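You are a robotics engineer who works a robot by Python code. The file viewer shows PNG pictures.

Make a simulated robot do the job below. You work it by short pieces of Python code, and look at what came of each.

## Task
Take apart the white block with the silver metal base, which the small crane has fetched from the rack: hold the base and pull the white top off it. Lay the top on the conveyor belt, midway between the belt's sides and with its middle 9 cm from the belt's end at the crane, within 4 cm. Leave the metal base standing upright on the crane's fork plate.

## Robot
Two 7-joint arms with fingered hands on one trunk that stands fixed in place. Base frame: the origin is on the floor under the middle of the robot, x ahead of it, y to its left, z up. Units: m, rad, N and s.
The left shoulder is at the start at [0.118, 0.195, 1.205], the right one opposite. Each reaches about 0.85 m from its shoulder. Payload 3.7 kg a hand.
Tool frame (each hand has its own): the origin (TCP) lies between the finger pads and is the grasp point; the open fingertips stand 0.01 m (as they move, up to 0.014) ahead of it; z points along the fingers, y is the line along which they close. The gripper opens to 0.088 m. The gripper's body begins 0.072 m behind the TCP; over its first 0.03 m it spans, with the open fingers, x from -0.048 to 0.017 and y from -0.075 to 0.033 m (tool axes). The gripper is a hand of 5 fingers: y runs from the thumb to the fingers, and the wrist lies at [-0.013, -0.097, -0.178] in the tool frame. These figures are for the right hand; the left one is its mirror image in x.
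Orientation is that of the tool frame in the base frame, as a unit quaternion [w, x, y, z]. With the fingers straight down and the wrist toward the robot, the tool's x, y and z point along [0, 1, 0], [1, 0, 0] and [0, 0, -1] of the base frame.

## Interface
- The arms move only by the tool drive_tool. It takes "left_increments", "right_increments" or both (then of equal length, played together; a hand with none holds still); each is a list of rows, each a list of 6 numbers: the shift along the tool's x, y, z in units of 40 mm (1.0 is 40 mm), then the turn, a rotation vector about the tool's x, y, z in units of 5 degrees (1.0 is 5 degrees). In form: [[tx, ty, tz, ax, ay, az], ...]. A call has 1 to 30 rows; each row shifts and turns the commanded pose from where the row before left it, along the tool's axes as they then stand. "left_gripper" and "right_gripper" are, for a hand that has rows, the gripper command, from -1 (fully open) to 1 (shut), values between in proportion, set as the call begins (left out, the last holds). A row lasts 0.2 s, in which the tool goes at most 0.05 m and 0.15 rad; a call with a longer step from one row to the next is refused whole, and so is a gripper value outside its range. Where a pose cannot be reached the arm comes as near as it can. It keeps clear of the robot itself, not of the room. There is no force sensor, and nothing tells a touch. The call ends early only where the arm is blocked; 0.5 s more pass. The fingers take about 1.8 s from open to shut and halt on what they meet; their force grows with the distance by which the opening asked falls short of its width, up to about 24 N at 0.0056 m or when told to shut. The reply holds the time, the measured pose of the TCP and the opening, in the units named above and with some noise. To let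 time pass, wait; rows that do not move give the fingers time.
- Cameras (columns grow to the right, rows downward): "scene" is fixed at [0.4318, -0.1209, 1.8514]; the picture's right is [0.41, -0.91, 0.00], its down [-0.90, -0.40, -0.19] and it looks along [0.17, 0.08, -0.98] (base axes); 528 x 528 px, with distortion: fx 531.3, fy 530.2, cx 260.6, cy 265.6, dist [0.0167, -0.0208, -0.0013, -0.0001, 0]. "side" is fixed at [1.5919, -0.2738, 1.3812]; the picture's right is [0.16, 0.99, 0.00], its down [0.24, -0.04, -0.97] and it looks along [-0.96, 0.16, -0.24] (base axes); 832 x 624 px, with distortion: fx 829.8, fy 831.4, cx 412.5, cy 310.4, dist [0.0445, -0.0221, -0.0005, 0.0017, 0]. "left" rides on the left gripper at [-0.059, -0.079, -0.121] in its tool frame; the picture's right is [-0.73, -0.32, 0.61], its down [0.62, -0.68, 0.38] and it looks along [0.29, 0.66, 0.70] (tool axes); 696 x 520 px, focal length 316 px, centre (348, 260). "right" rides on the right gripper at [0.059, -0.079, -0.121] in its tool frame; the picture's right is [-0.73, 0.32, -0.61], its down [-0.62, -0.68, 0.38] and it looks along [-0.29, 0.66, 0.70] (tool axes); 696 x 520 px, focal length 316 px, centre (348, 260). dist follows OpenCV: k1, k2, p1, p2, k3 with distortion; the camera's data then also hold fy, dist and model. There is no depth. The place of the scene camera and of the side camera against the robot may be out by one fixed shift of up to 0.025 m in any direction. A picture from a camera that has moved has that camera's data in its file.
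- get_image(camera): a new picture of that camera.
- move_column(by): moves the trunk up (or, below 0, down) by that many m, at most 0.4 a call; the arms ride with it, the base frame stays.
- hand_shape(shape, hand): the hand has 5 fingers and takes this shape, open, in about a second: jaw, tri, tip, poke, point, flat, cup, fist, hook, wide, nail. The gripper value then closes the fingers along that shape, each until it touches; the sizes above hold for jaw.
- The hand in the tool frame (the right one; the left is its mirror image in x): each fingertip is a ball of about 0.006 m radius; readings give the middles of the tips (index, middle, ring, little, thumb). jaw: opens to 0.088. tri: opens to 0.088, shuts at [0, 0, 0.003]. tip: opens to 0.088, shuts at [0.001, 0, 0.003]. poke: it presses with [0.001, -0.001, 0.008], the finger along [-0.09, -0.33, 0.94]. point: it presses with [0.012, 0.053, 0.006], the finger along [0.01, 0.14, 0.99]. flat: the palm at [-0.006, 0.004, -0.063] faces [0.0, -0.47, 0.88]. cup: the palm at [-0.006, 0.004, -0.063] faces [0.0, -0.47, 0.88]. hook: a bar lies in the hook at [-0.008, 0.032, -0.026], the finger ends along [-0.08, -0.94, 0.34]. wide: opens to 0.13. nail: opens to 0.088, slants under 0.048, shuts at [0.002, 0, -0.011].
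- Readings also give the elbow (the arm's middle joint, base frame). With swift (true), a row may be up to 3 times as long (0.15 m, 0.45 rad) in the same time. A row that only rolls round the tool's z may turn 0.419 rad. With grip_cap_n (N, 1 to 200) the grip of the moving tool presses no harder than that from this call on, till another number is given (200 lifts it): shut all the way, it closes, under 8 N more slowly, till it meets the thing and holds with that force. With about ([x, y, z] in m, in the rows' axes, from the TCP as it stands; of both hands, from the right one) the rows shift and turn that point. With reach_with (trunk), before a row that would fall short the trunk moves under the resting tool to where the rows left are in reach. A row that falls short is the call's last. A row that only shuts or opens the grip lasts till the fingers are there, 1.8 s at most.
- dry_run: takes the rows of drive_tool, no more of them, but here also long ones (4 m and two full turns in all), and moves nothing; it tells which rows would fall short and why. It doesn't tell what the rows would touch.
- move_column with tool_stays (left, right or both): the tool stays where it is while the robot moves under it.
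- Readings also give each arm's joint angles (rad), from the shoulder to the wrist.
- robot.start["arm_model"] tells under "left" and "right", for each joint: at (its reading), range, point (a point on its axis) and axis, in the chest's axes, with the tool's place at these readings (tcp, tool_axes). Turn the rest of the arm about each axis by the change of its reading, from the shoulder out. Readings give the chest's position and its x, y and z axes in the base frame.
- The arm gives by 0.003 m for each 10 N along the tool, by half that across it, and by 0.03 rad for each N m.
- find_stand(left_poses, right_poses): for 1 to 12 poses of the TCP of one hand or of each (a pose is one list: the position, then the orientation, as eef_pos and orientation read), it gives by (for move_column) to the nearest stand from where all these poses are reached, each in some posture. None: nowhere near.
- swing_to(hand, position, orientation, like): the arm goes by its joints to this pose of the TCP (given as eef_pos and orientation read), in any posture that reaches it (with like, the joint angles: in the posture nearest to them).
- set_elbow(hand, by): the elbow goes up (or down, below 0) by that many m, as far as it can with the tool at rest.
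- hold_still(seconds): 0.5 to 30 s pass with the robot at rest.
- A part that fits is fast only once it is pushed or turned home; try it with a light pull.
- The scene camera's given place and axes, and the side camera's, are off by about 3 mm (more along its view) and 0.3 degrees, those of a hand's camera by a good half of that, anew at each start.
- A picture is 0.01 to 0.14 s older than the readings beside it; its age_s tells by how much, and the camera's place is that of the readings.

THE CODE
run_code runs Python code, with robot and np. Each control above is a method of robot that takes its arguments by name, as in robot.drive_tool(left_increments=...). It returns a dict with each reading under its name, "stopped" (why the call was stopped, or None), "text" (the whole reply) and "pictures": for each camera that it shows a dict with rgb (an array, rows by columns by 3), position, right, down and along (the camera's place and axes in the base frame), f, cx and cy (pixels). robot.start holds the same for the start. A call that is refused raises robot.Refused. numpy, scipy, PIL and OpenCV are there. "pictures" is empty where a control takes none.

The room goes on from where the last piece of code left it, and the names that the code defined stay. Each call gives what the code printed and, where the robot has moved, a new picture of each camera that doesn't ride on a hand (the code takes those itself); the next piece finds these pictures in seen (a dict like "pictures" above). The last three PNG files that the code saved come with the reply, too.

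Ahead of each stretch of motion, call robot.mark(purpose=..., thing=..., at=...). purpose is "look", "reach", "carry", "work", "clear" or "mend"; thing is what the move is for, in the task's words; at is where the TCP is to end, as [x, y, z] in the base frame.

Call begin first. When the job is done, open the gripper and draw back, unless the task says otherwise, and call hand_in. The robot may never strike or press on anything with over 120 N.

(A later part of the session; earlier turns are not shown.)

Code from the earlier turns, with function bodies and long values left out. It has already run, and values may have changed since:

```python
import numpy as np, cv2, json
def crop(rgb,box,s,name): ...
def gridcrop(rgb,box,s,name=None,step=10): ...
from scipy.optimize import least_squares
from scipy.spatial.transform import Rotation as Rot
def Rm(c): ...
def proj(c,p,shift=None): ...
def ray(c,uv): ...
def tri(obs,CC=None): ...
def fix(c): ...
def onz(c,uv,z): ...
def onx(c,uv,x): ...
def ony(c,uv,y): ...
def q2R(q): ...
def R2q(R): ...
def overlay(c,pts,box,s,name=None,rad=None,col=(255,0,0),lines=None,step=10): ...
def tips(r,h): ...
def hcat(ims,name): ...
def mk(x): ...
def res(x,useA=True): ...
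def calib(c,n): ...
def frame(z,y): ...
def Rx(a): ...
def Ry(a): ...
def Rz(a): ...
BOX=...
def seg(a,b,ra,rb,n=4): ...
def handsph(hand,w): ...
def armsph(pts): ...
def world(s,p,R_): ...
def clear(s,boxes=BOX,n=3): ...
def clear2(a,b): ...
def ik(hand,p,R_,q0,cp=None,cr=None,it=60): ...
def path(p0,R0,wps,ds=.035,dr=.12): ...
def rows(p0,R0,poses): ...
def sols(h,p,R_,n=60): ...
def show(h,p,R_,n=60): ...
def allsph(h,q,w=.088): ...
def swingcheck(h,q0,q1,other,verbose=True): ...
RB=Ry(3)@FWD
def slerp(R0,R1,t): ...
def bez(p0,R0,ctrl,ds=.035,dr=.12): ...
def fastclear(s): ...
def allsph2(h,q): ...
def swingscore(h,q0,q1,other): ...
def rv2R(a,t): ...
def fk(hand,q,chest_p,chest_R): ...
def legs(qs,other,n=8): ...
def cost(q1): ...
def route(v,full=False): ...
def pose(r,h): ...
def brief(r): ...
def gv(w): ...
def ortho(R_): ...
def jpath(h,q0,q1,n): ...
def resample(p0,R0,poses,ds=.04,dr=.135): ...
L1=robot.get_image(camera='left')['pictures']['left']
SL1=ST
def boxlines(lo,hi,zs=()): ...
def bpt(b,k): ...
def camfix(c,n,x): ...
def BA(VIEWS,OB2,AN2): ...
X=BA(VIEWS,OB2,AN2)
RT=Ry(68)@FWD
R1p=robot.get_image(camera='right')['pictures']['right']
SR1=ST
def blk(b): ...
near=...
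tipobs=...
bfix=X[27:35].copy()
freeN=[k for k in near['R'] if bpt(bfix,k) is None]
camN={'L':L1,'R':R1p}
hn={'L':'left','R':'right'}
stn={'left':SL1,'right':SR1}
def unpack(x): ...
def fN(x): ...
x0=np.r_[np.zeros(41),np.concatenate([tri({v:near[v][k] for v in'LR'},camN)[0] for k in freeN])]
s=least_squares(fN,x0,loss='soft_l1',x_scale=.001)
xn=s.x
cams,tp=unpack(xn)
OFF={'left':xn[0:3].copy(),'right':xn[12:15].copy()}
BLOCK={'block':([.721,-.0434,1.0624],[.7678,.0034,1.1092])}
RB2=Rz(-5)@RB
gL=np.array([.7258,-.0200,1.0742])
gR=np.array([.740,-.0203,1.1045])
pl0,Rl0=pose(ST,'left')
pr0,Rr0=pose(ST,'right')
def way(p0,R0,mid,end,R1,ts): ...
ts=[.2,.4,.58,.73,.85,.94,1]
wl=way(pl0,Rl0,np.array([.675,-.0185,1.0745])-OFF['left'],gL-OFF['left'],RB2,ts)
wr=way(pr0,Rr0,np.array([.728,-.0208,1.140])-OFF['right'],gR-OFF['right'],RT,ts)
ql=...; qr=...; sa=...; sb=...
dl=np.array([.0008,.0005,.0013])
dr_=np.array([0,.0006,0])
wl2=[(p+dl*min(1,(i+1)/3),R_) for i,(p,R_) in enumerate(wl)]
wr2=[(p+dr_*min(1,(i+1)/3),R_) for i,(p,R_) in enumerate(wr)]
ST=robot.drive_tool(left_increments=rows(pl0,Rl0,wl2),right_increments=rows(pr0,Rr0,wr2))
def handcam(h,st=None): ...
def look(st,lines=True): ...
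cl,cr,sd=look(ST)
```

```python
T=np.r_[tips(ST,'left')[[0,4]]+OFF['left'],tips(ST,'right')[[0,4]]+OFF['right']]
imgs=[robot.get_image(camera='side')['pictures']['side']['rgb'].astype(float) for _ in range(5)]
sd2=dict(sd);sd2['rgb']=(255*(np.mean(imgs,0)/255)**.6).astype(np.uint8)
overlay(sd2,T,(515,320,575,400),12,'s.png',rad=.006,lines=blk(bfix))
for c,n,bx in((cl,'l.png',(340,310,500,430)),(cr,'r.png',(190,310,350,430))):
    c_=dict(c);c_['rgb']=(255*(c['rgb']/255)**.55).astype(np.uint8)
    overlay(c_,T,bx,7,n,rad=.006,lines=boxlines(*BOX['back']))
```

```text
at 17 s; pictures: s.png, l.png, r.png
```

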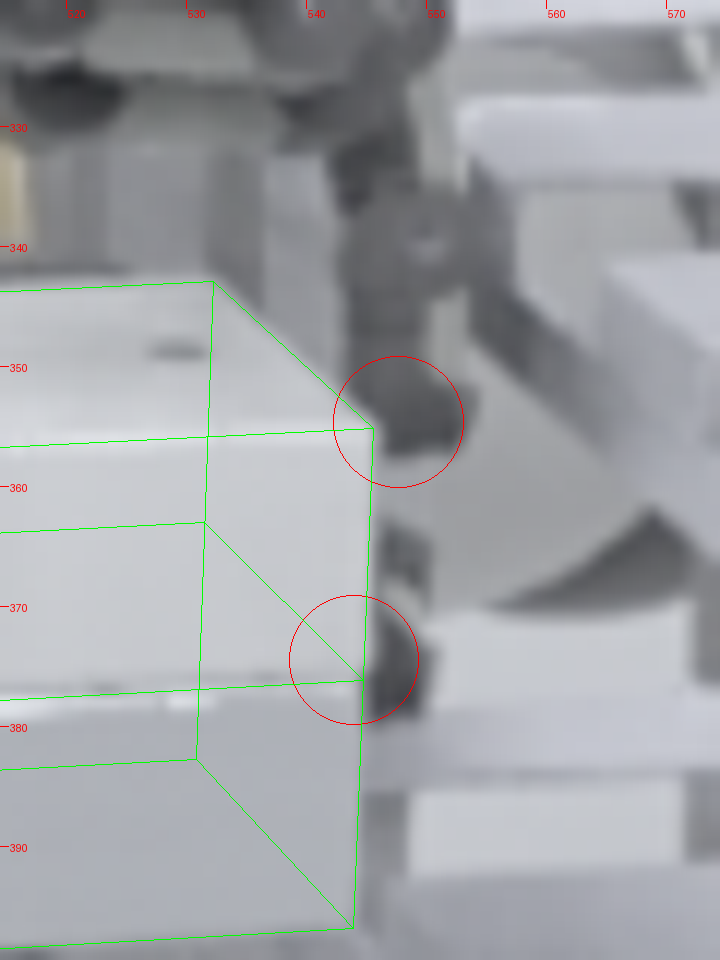

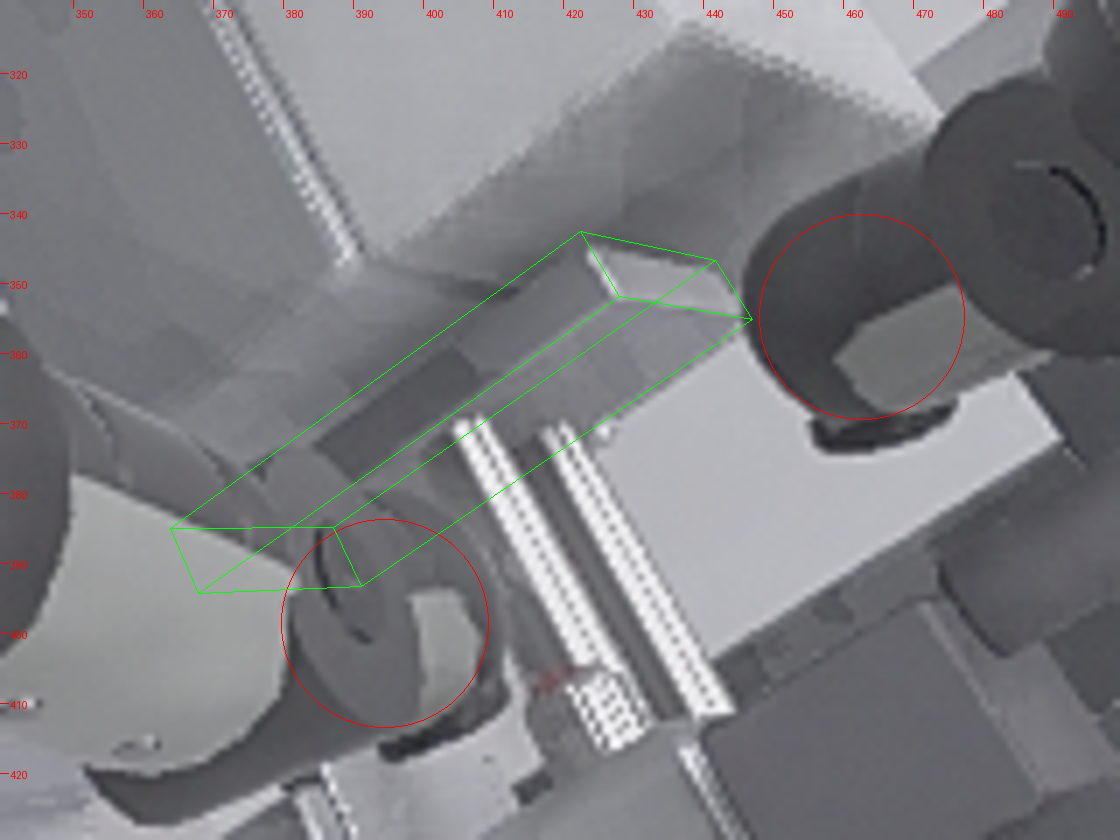

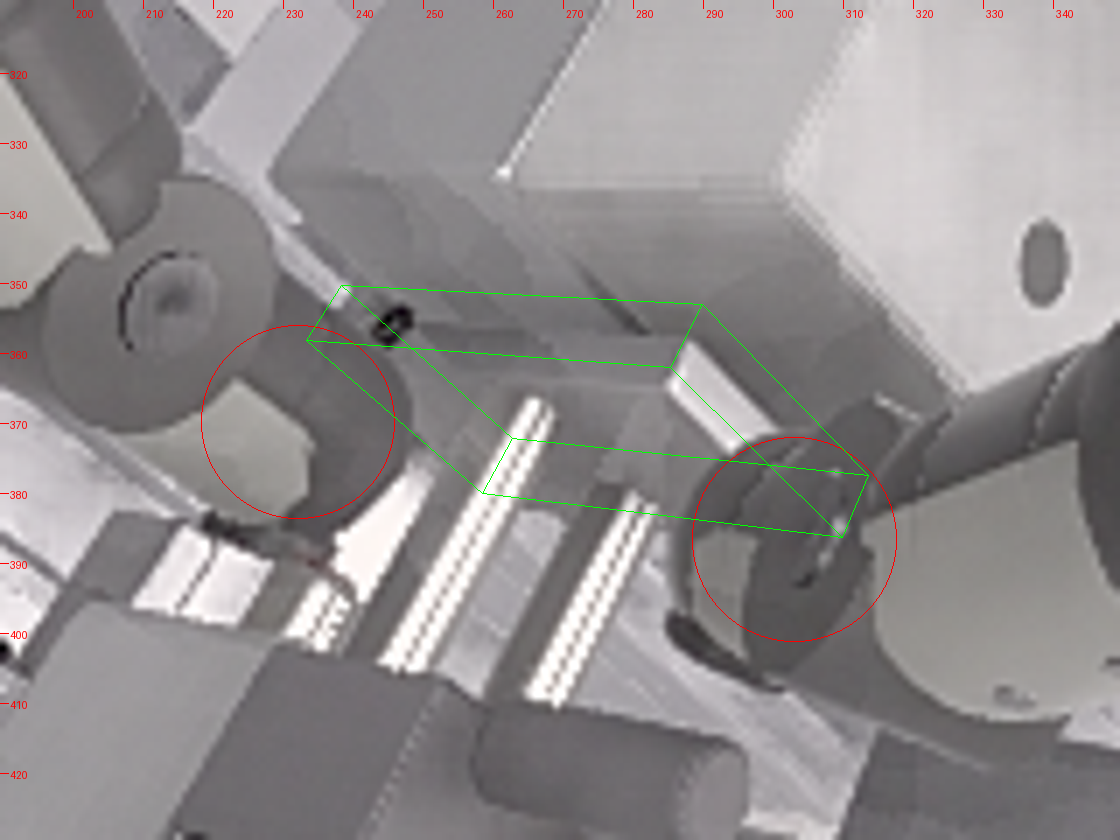

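```python
def shift(st,h,ds):
    R_=pose(st,h)[1];return [[float(v) for v in R_.T@np.array(d)/.04]+[0.,0.,0.] for d in ds]
robot.mark(purpose='work',thing='metal base of the block (hold it)',at=[0.726,-0.020,1.075])
ST=robot.drive_tool(left_increments=shift(ST,'left',[[-.0007,.0018,0],[0,0,0],[0,0,0],[0,0,0]]),left_gripper=1.0,
                    right_increments=shift(ST,'right',[[0,.0006,-.0012],[0,0,0],[0,0,0],[0,0,0]]));brief(ST)
cl,cr,sd=look(ST)
```

```text
stopped None t 18.3
left [0.7256, -0.0176, 1.0731] [0.688, 0.034, 0.725, -0.031] w 0.0426 q [1.122, -0.021, -1.056, 1.393, -0.785, -1.672, 2.829] elbow [0.3831, 0.163, 1.0053]
   tips [-0.0048, 0.0267, 0.0026] [-0.0006, -0.0272, 0.0018]
right [0.7368, -0.0184, 1.1049] [0.192, -0.001, 0.981, -0.001] w 0.0603 q [1.566, 0.264, -0.819, 1.127, -1.812, 1.382, 2.121] elbow [0.4416, -0.2638, 1.1473]
   tips [-0.0001, 0.0362, 0.0038] [-0.0001, -0.0355, 0.001]
chest [0.0986, -0.0003, 1.2087] [0.9729, 0.0, -0.2314]
true tips [[ 0.7313  0.0088  1.0774]
 [ 0.7254 -0.0447  1.0732]
 [ 0.7405  0.0168  1.0998]
 [ 0.7395 -0.0549  1.1026]]
at 18 s; pictures: scene, side, l.png, r.png, s.png
```

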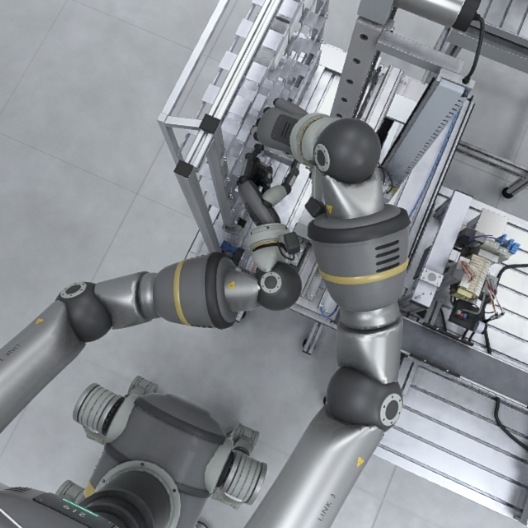

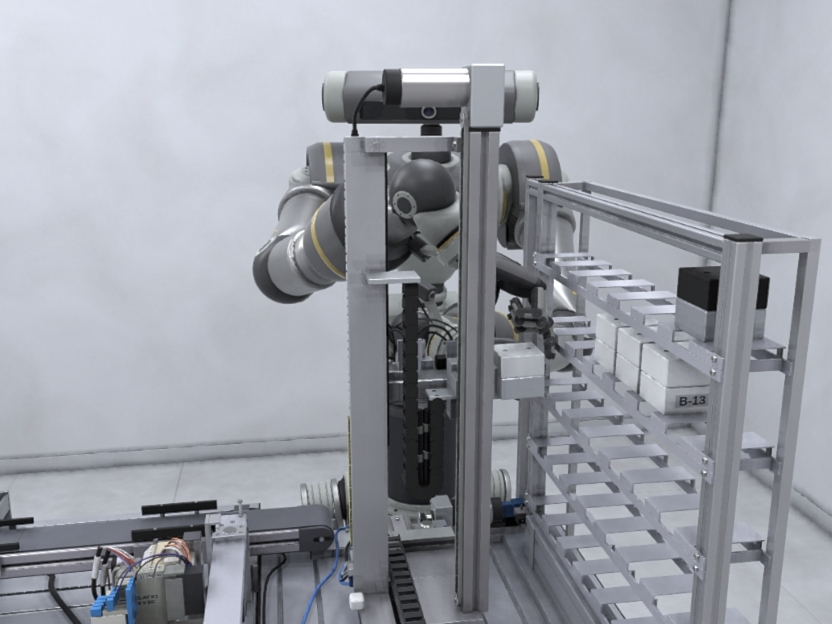

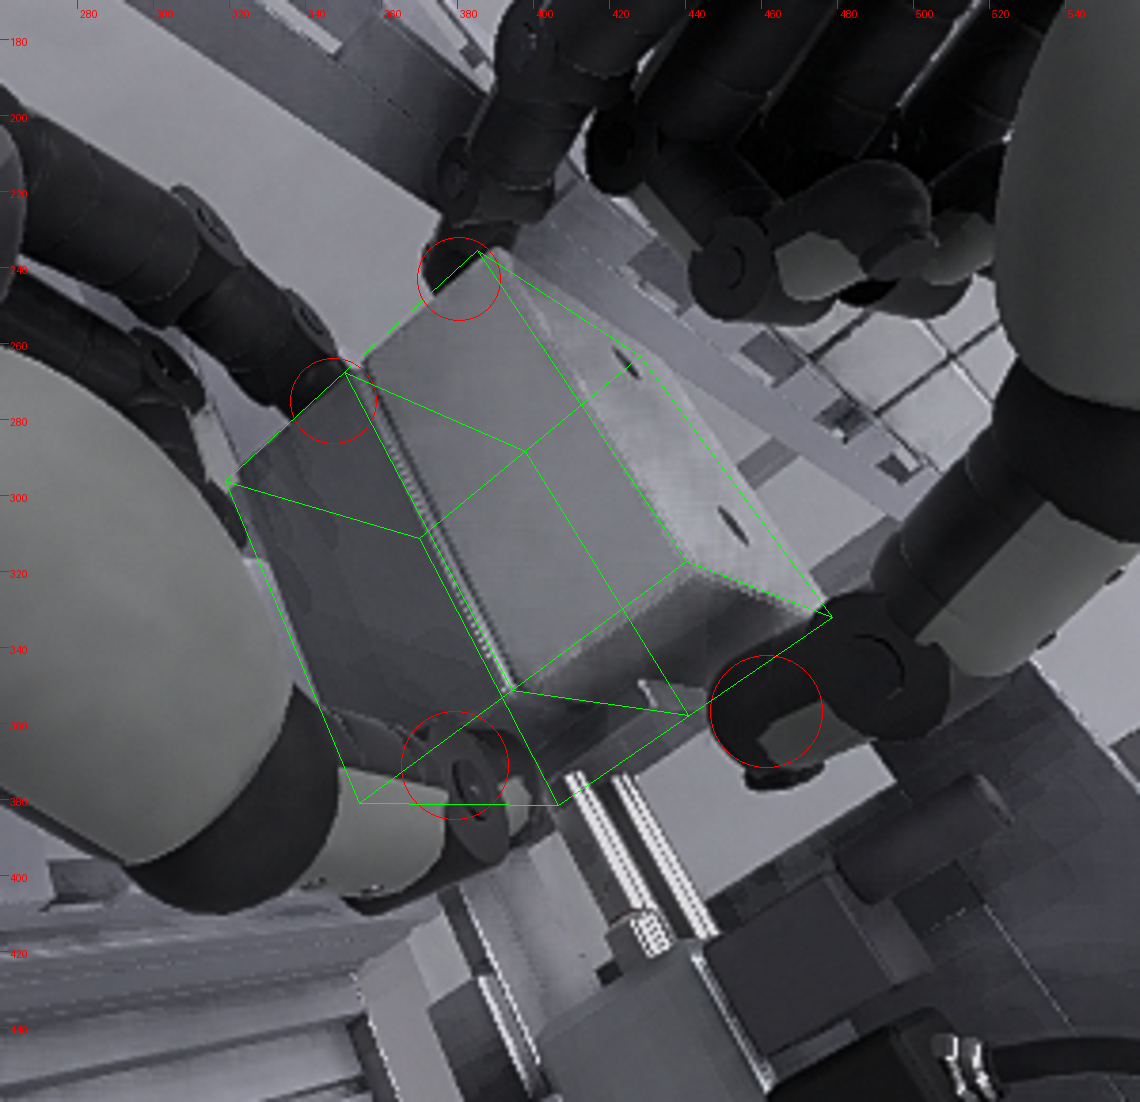

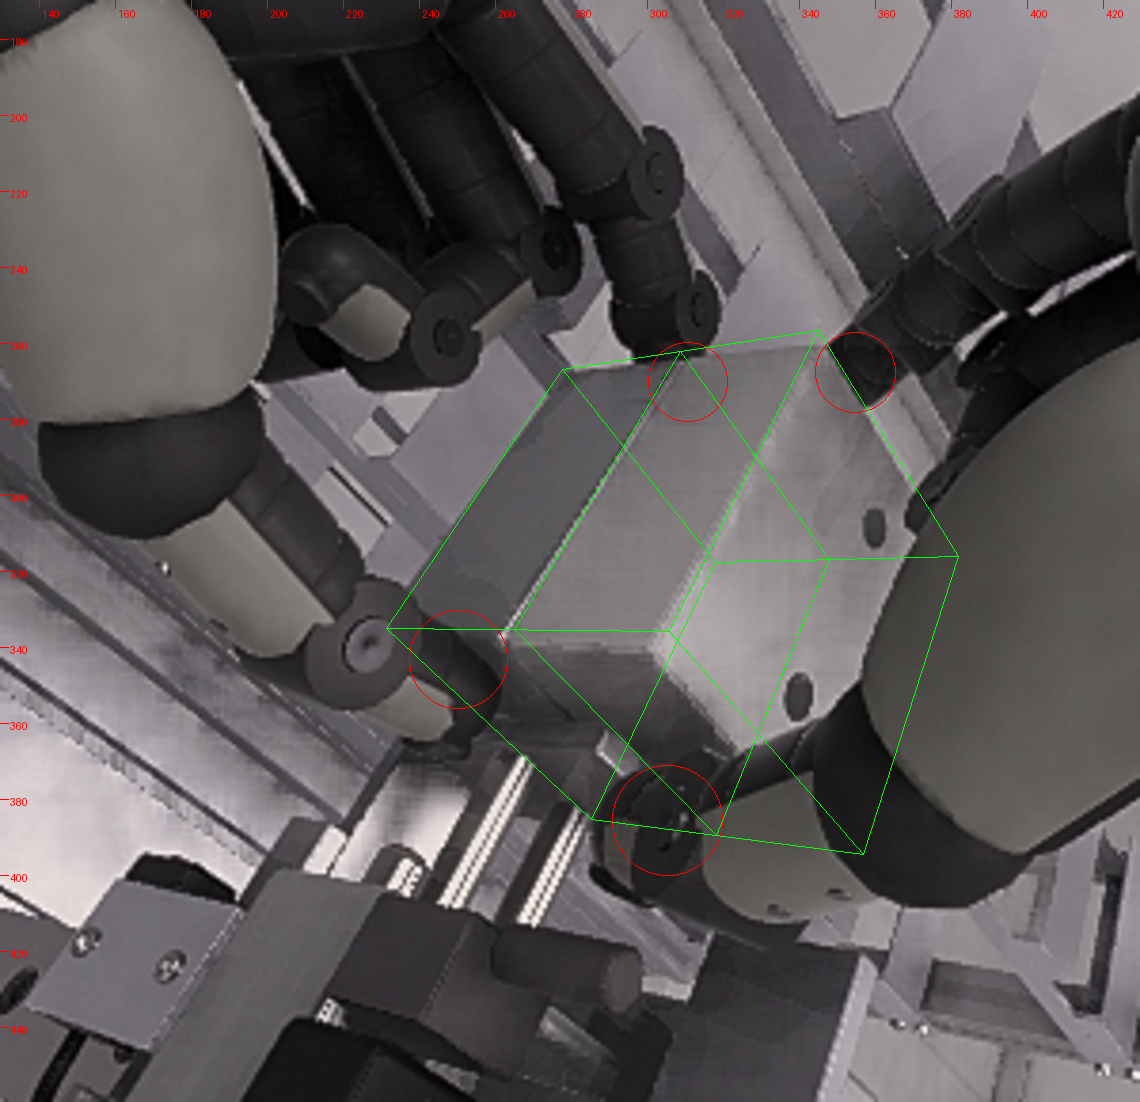

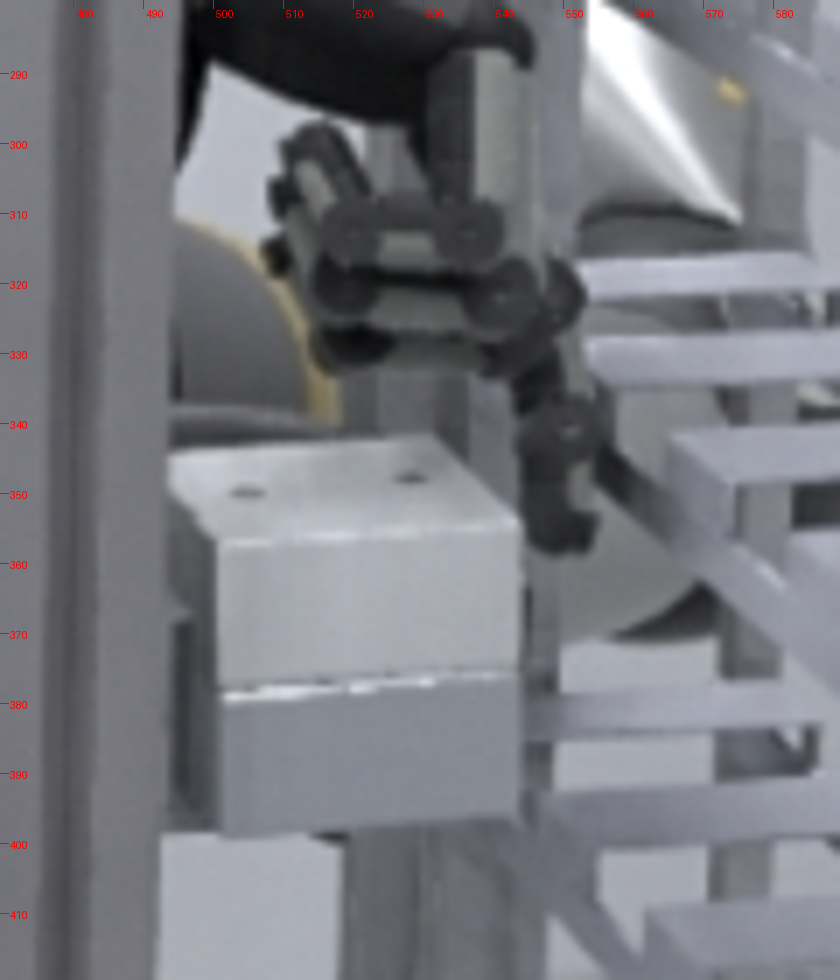

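```python
def avgcam(h,n=4):
    cs=[handcam(h) for _ in range(n)];c=dict(cs[0]);c['rgb']=np.mean([a['rgb'].astype(float) for a in cs],0)
    c['rgb']=(255*(c['rgb']/255)**.55).astype(np.uint8);return c
cl,cr=avgcam('left'),avgcam('right')
gridcrop(cl['rgb'],(335,325,445,425),10,'l.png');gridcrop(cr['rgb'],(200,305,310,405),10,'r.png')
```

```text
at 18 s; pictures: l.png, r.png
```

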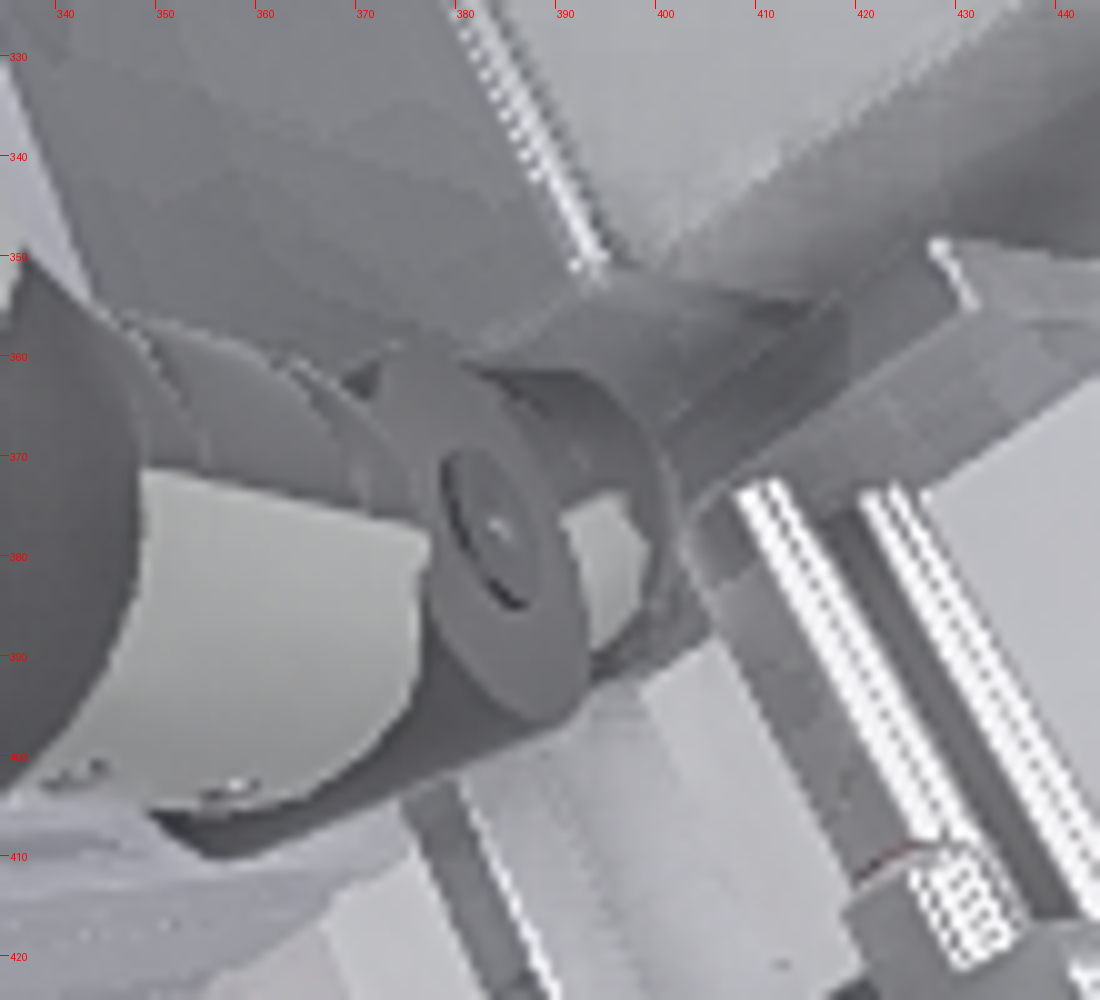

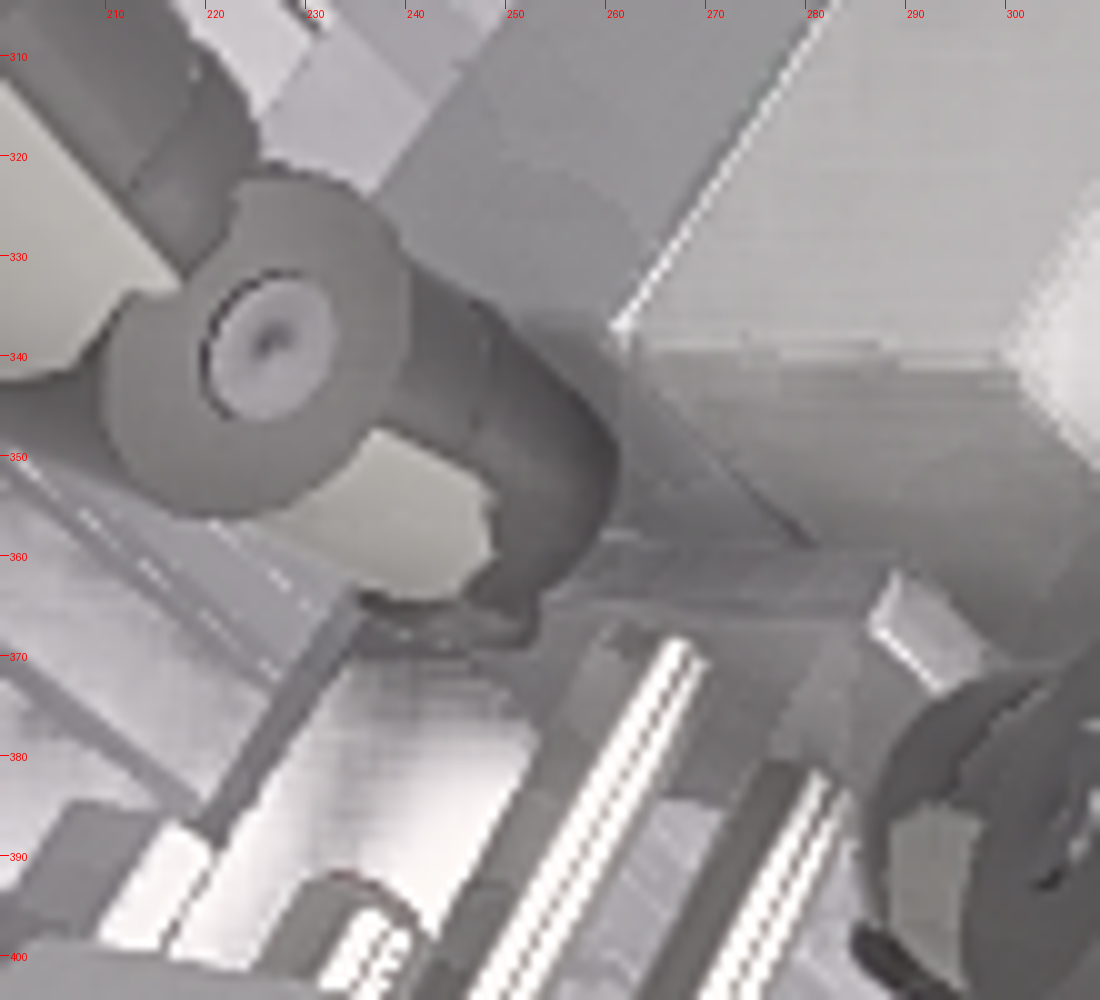

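```python
CC={'l':cl,'r':cr}
print('thumb',tri({'l':(386,376),'r':(247,351.5)},CC))
print('NR seam',tri({'l':(395,351),'r':(261.5,337)},CC))
print('NR top',tri({'l':(441,320),'r':(300,340)},CC))
print('plate inner',tri({'l':(428,349),'r':(289.5,361.5)},CC),'outer',tri({'l':(431.5,355),'r':(286.5,367)},CC))
print('IP cap',tri({'l':(384,377.3),'r':(226.7,338.7)},CC))
print('right thumb',tri({'l':(460,357),'r':(302,388)},CC))
```

```text
thumb (array([ 0.725 , -0.0488,  1.0751]), {'l': array([0.4, 1.5]), 'r': array([ 0.7, -1.1])})
NR seam (array([ 0.7193, -0.0448,  1.0866]), {'l': array([0.5, 1.8]), 'r': array([ 0.9, -1.4])})
NR top (array([ 0.7194, -0.0457,  1.1091]), {'l': array([0.6, 1.9]), 'r': array([ 0.9, -1.6])})
plate inner (array([ 0.7336, -0.0473,  1.094 ]), {'l': array([0.6, 1.8]), 'r': array([ 0.9, -1.5])}) outer (array([ 0.7334, -0.0501,  1.094 ]), {'l': array([0.5, 1.7]), 'r': array([ 0.8, -1.4])})
IP cap (array([ 0.7076, -0.0541,  1.0833]), {'l': array([0.4, 1.4]), 'r': array([ 0.7, -1. ])})
right thumb (array([ 0.7391, -0.0556,  1.1021]), {'l': array([0.7, 1.9]), 'r': array([ 1. , -1.7])})
at 18 s; pictures: none, as the robot has not moved
```

```python
robot.mark(purpose='work',thing='white top of the block (grip it)',at=[0.737,-0.020,1.105])
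ST=robot.drive_tool(right_increments=shift(ST,'right',[[0,-.0012,0],[0,0,0],[0,0,0],[0,0,0]]),right_gripper=1.0);brief(ST)
cl,cr,sd=look(ST)
```

```text
stopped None t 19.6
left [0.7257, -0.0176, 1.0729] [0.688, 0.033, 0.725, -0.031] w 0.0376 q [1.122, -0.023, -1.054, 1.393, -0.785, -1.672, 2.831] elbow [0.3831, 0.163, 1.0053]
   tips [-0.0031, 0.0261, 0.0032] [-0.0017, -0.0278, 0.0035]
right [0.7386, -0.019, 1.1053] [0.192, -0.001, 0.981, -0.001] w 0.0397 q [1.566, 0.265, -0.817, 1.126, -1.812, 1.382, 2.117] elbow [0.4377, -0.2605, 1.1456]
   tips [-0.0029, 0.0259, 0.0035] [-0.0001, -0.0281, 0.0013]
chest [0.0986, -0.0003, 1.2087] [0.9729, 0.0, -0.2313]
true tips [[ 0.7319  0.0082  1.0755]
 [ 0.7272 -0.0455  1.074 ]
 [ 0.7448  0.0059  1.1016]
 [ 0.7414 -0.0481  1.1027]]
at 20 s; pictures: scene, side, l.png, r.png, s.png
```

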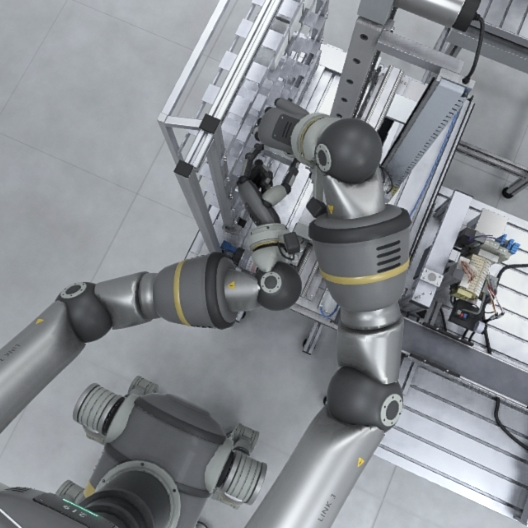

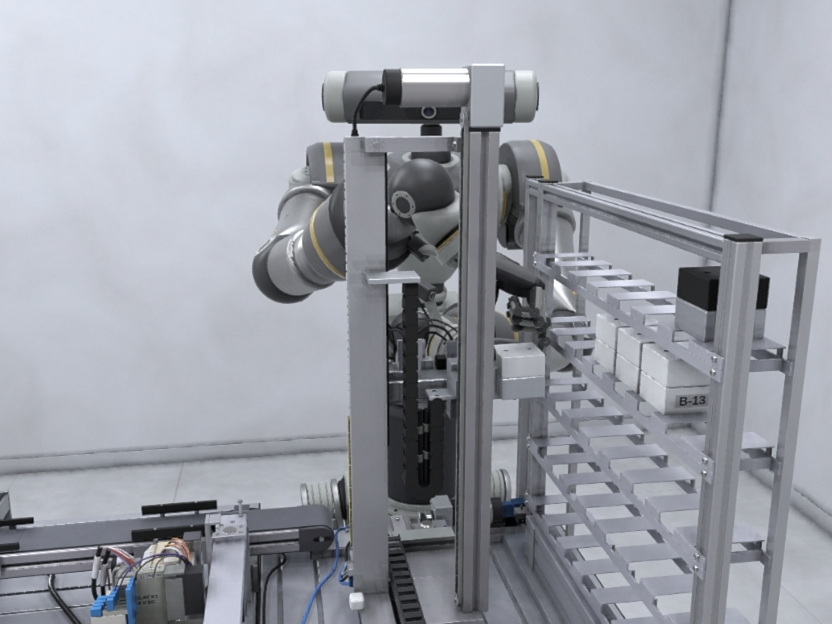

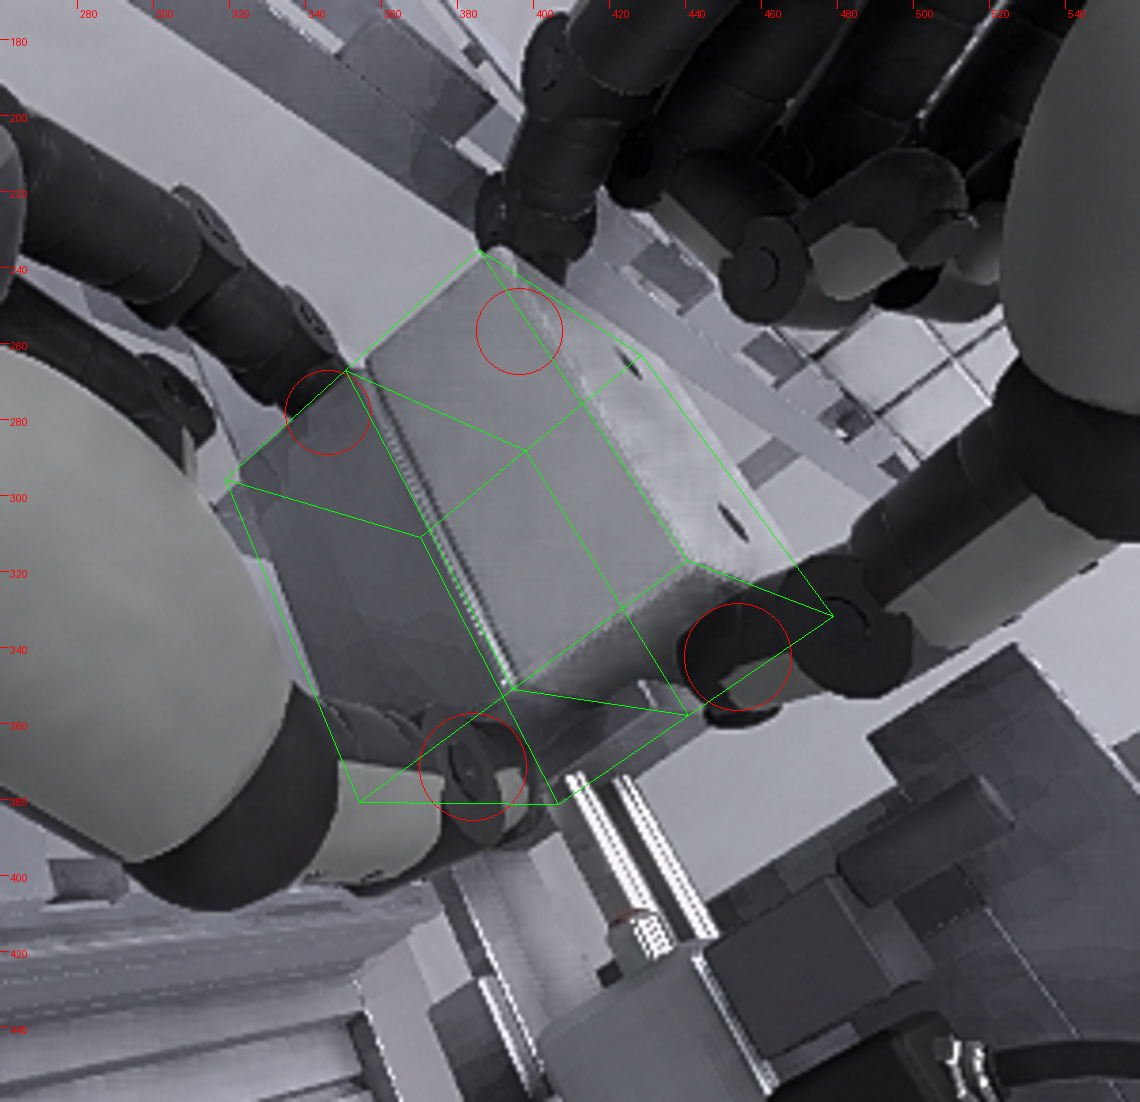

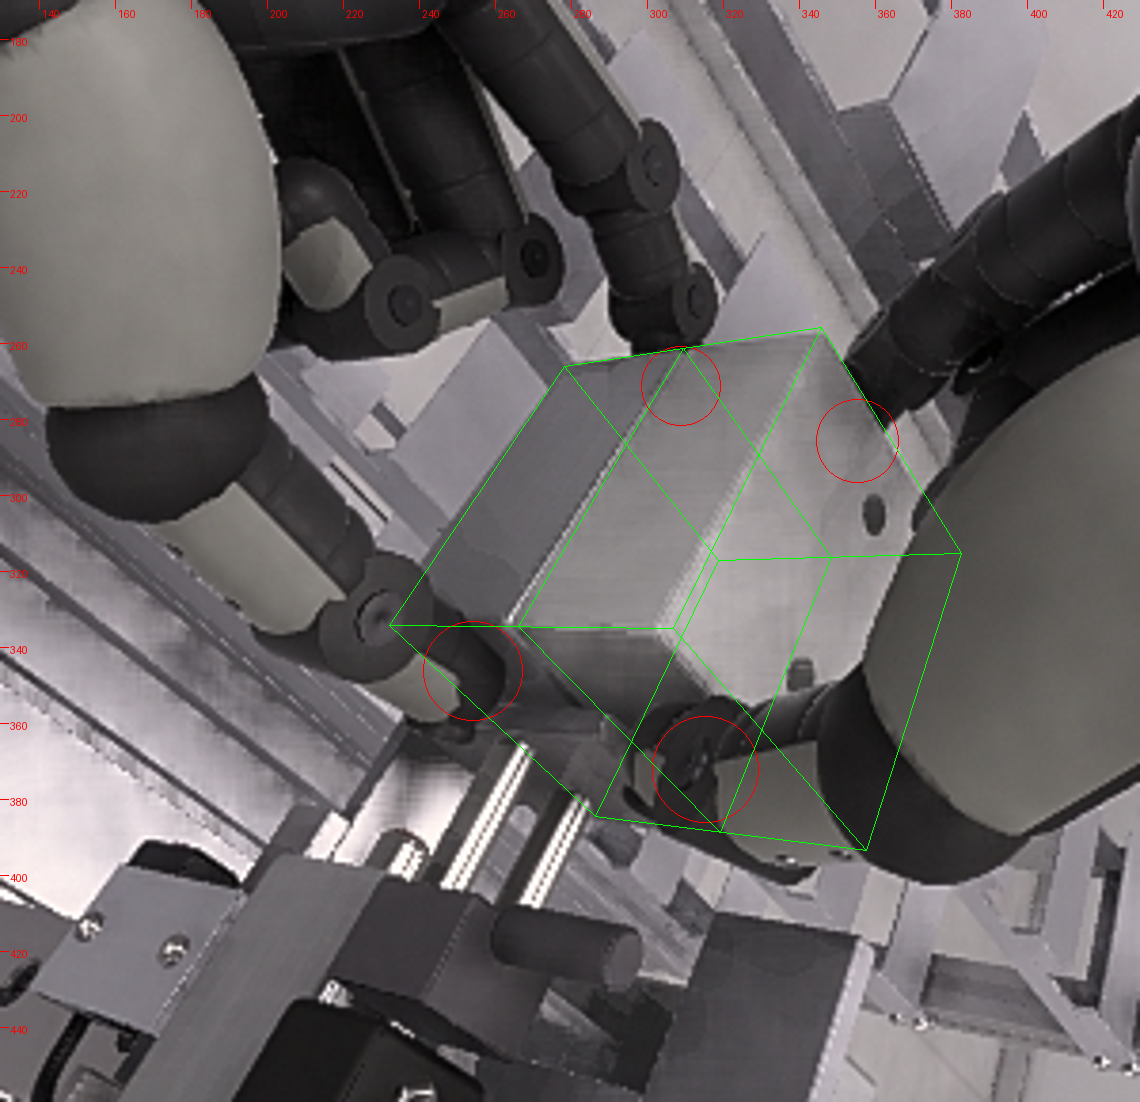

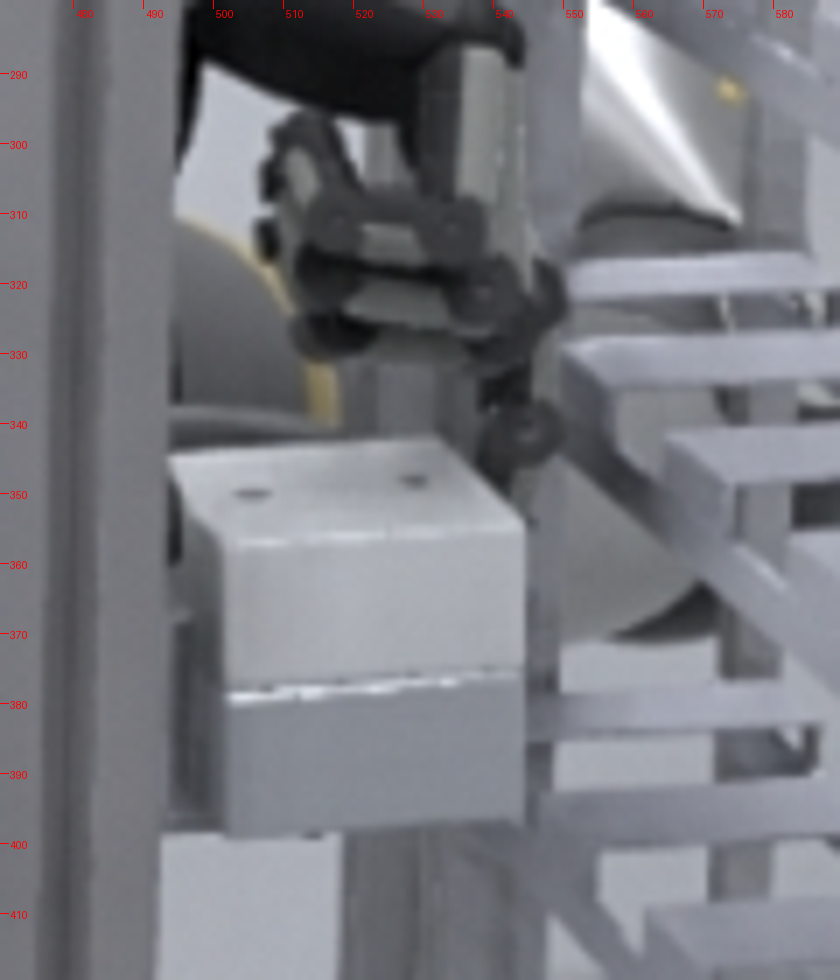

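```python
robot.mark(purpose='work',thing='white top of the block (pull it off the base)',at=[0.738,-0.019,1.14])
ST=robot.drive_tool(right_increments=shift(ST,'right',[[0,0,.002],[0,0,.0025],[0,0,.0025],[0,0,.003]]));brief(ST)
cl,cr,sd=look(ST)
```

```text
stopped None t 20.9
left [0.7257, -0.0188, 1.0764] [0.689, 0.035, 0.723, -0.031] w 0.0379 q [1.126, -0.021, -1.056, 1.393, -0.787, -1.67, 2.829] elbow [0.3896, 0.1611, 1.0081]
   tips [-0.0036, 0.0264, 0.0041] [-0.0037, -0.0279, 0.0029]
right [0.7378, -0.0195, 1.1122] [0.191, -0.001, 0.982, -0.002] w 0.0358 q [1.581, 0.262, -0.817, 1.114, -1.806, 1.393, 2.117] elbow [0.4397, -0.2613, 1.1505]
   tips [0.0001, 0.0276, 0.0032] [0.0014, -0.0273, 0.0028]
chest [0.0996, 0.0002, 1.21] [0.9729, 0.0, -0.2314]
true tips [[ 0.7329  0.0072  1.0795]
 [ 0.7266 -0.0468  1.0795]
 [ 0.7411  0.0071  1.1076]
 [ 0.7398 -0.0478  1.1077]]
at 21 s; pictures: scene, side, l.png, r.png, s.png
```

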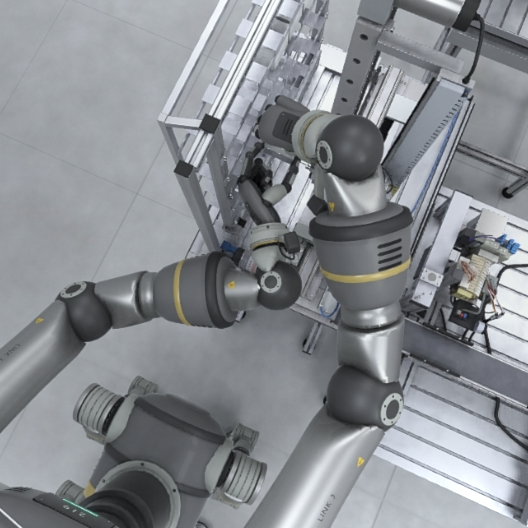

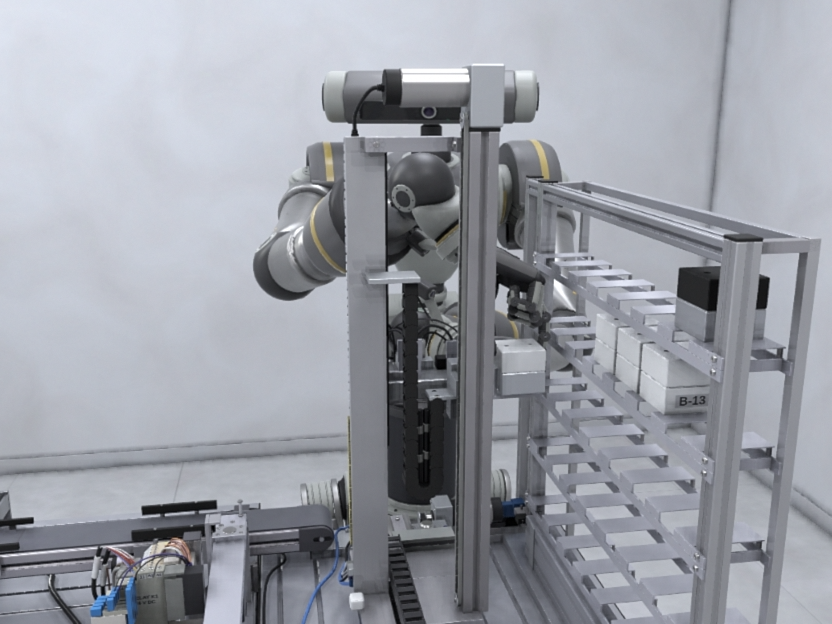

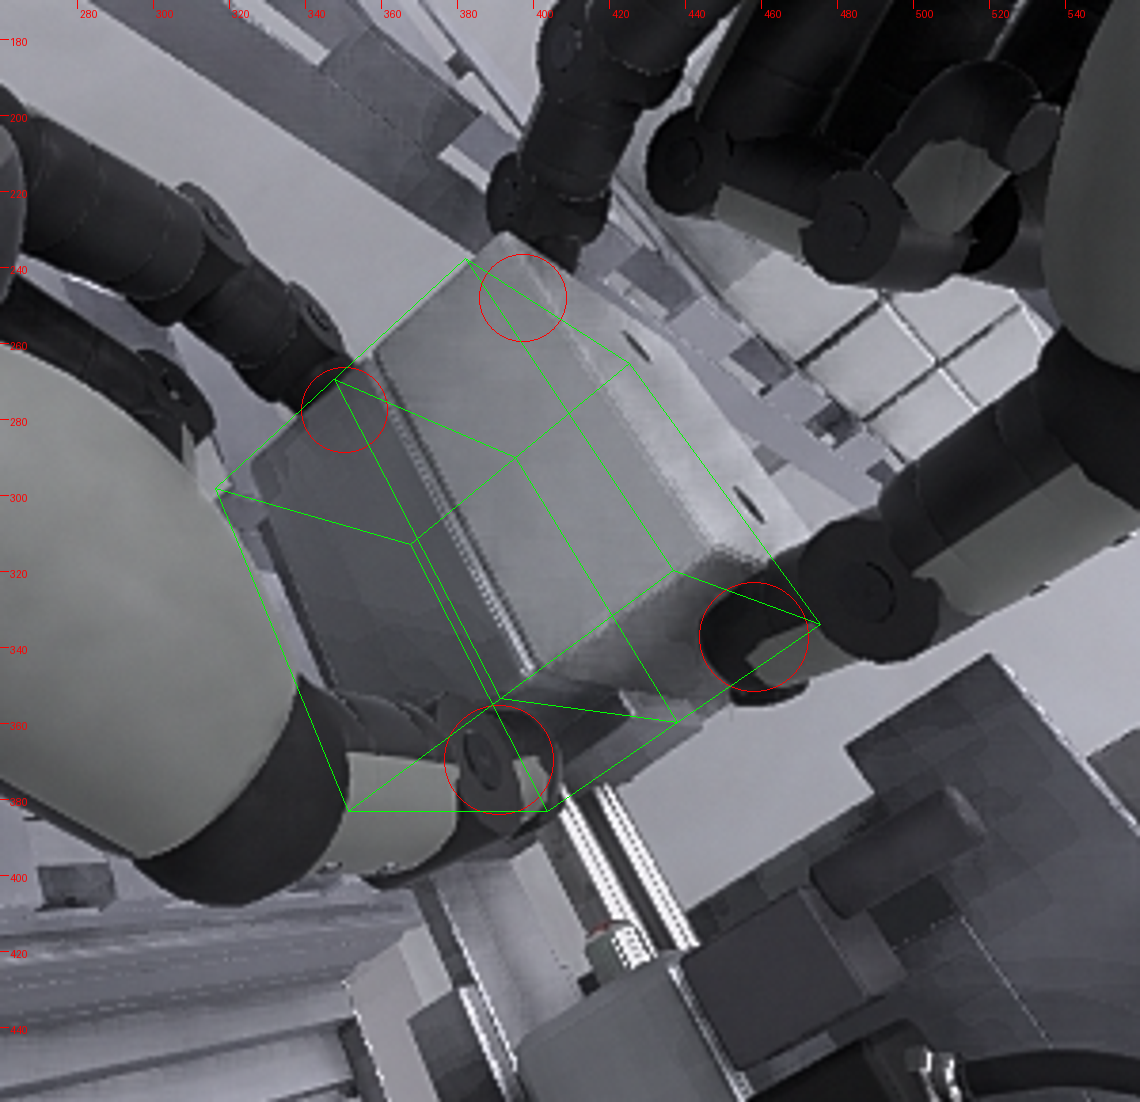

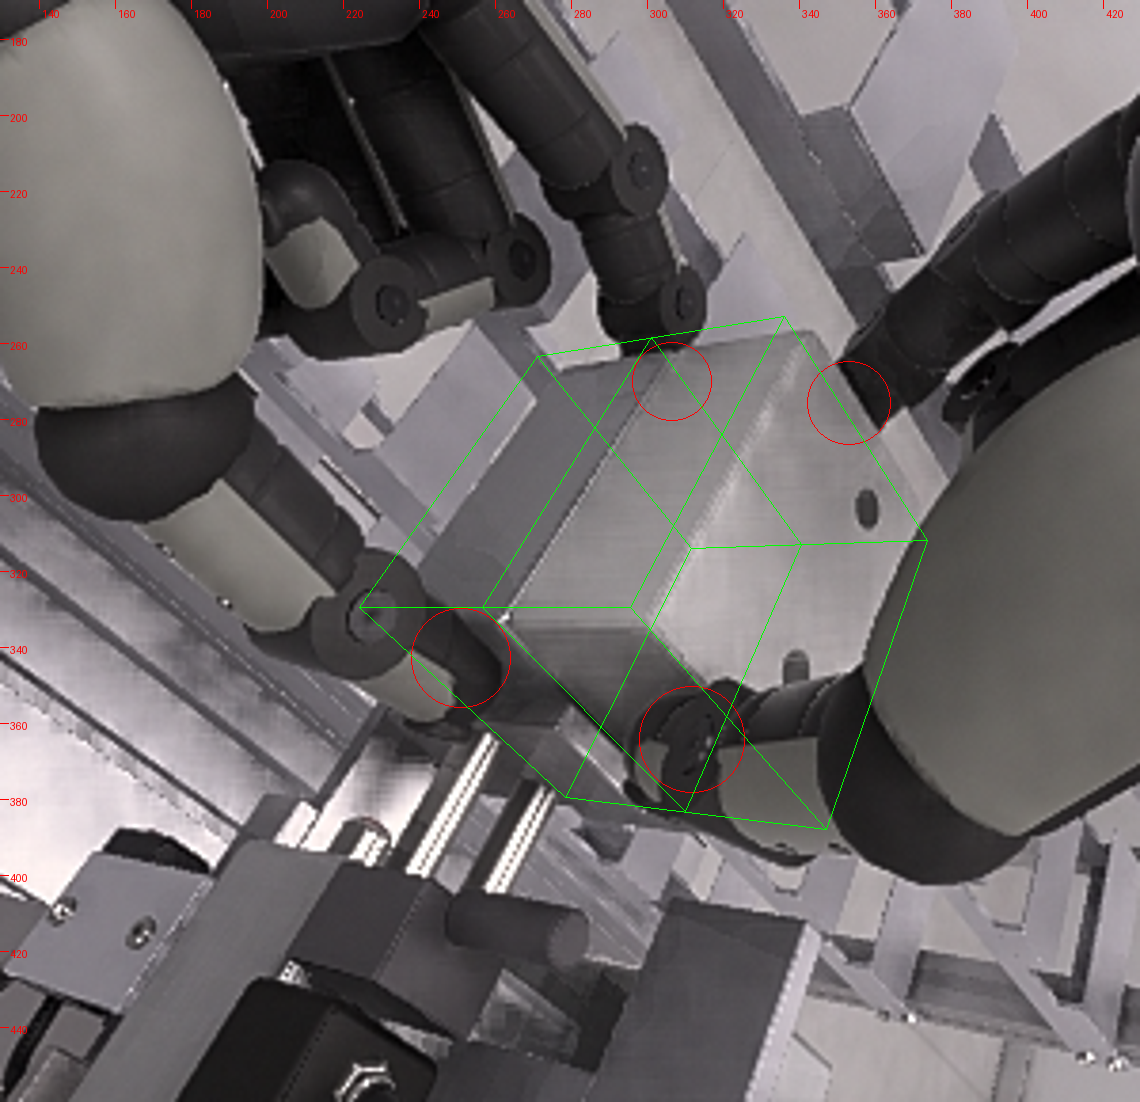

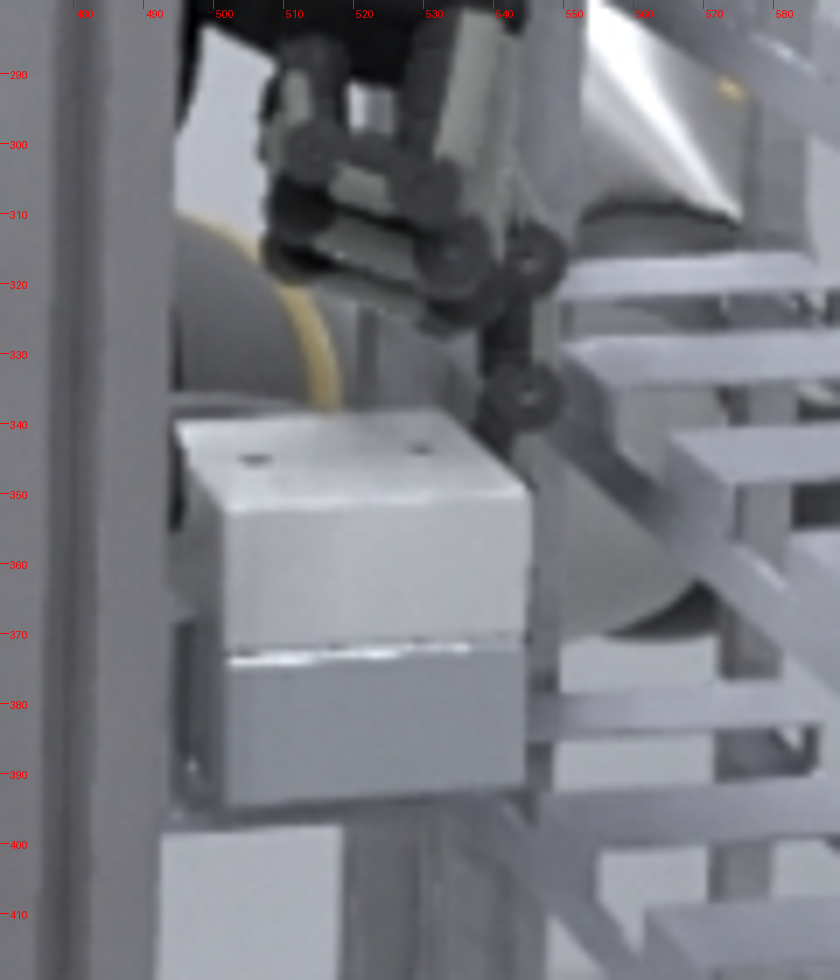

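```python
ST=robot.drive_tool(right_increments=shift(ST,'right',[[0,0,.0025],[0,0,.0025]]));brief(ST)
cl,cr,sd=look(ST,False)
```

```text
stopped None t 21.8
left [0.726, -0.0184, 1.0734] [0.686, 0.035, 0.726, -0.03] w 0.0375 q [1.122, -0.021, -1.056, 1.391, -0.785, -1.672, 2.831] elbow [0.3857, 0.1644, 1.0061]
   tips [-0.0032, 0.0264, 0.0041] [-0.0025, -0.0283, 0.0031]
right [0.7366, -0.0204, 1.1211] [0.192, -0.001, 0.981, 0.001] w 0.0354 q [1.595, 0.258, -0.813, 1.112, -1.803, 1.4, 2.122] elbow [0.4413, -0.2618, 1.1555]
   tips [-0.0012, 0.0269, 0.0034] [-0.0007, -0.027, 0.0032]
chest [0.0996, 0.0002, 1.21] [0.9728, 0.0, -0.2314]
true tips [[ 0.7331  0.0076  1.0761]
 [ 0.7271 -0.0468  1.0752]
 [ 0.7411  0.0055  1.1169]
 [ 0.7407 -0.0484  1.1169]]
at 22 s; pictures: scene, side, l.png, r.png, s.png
```

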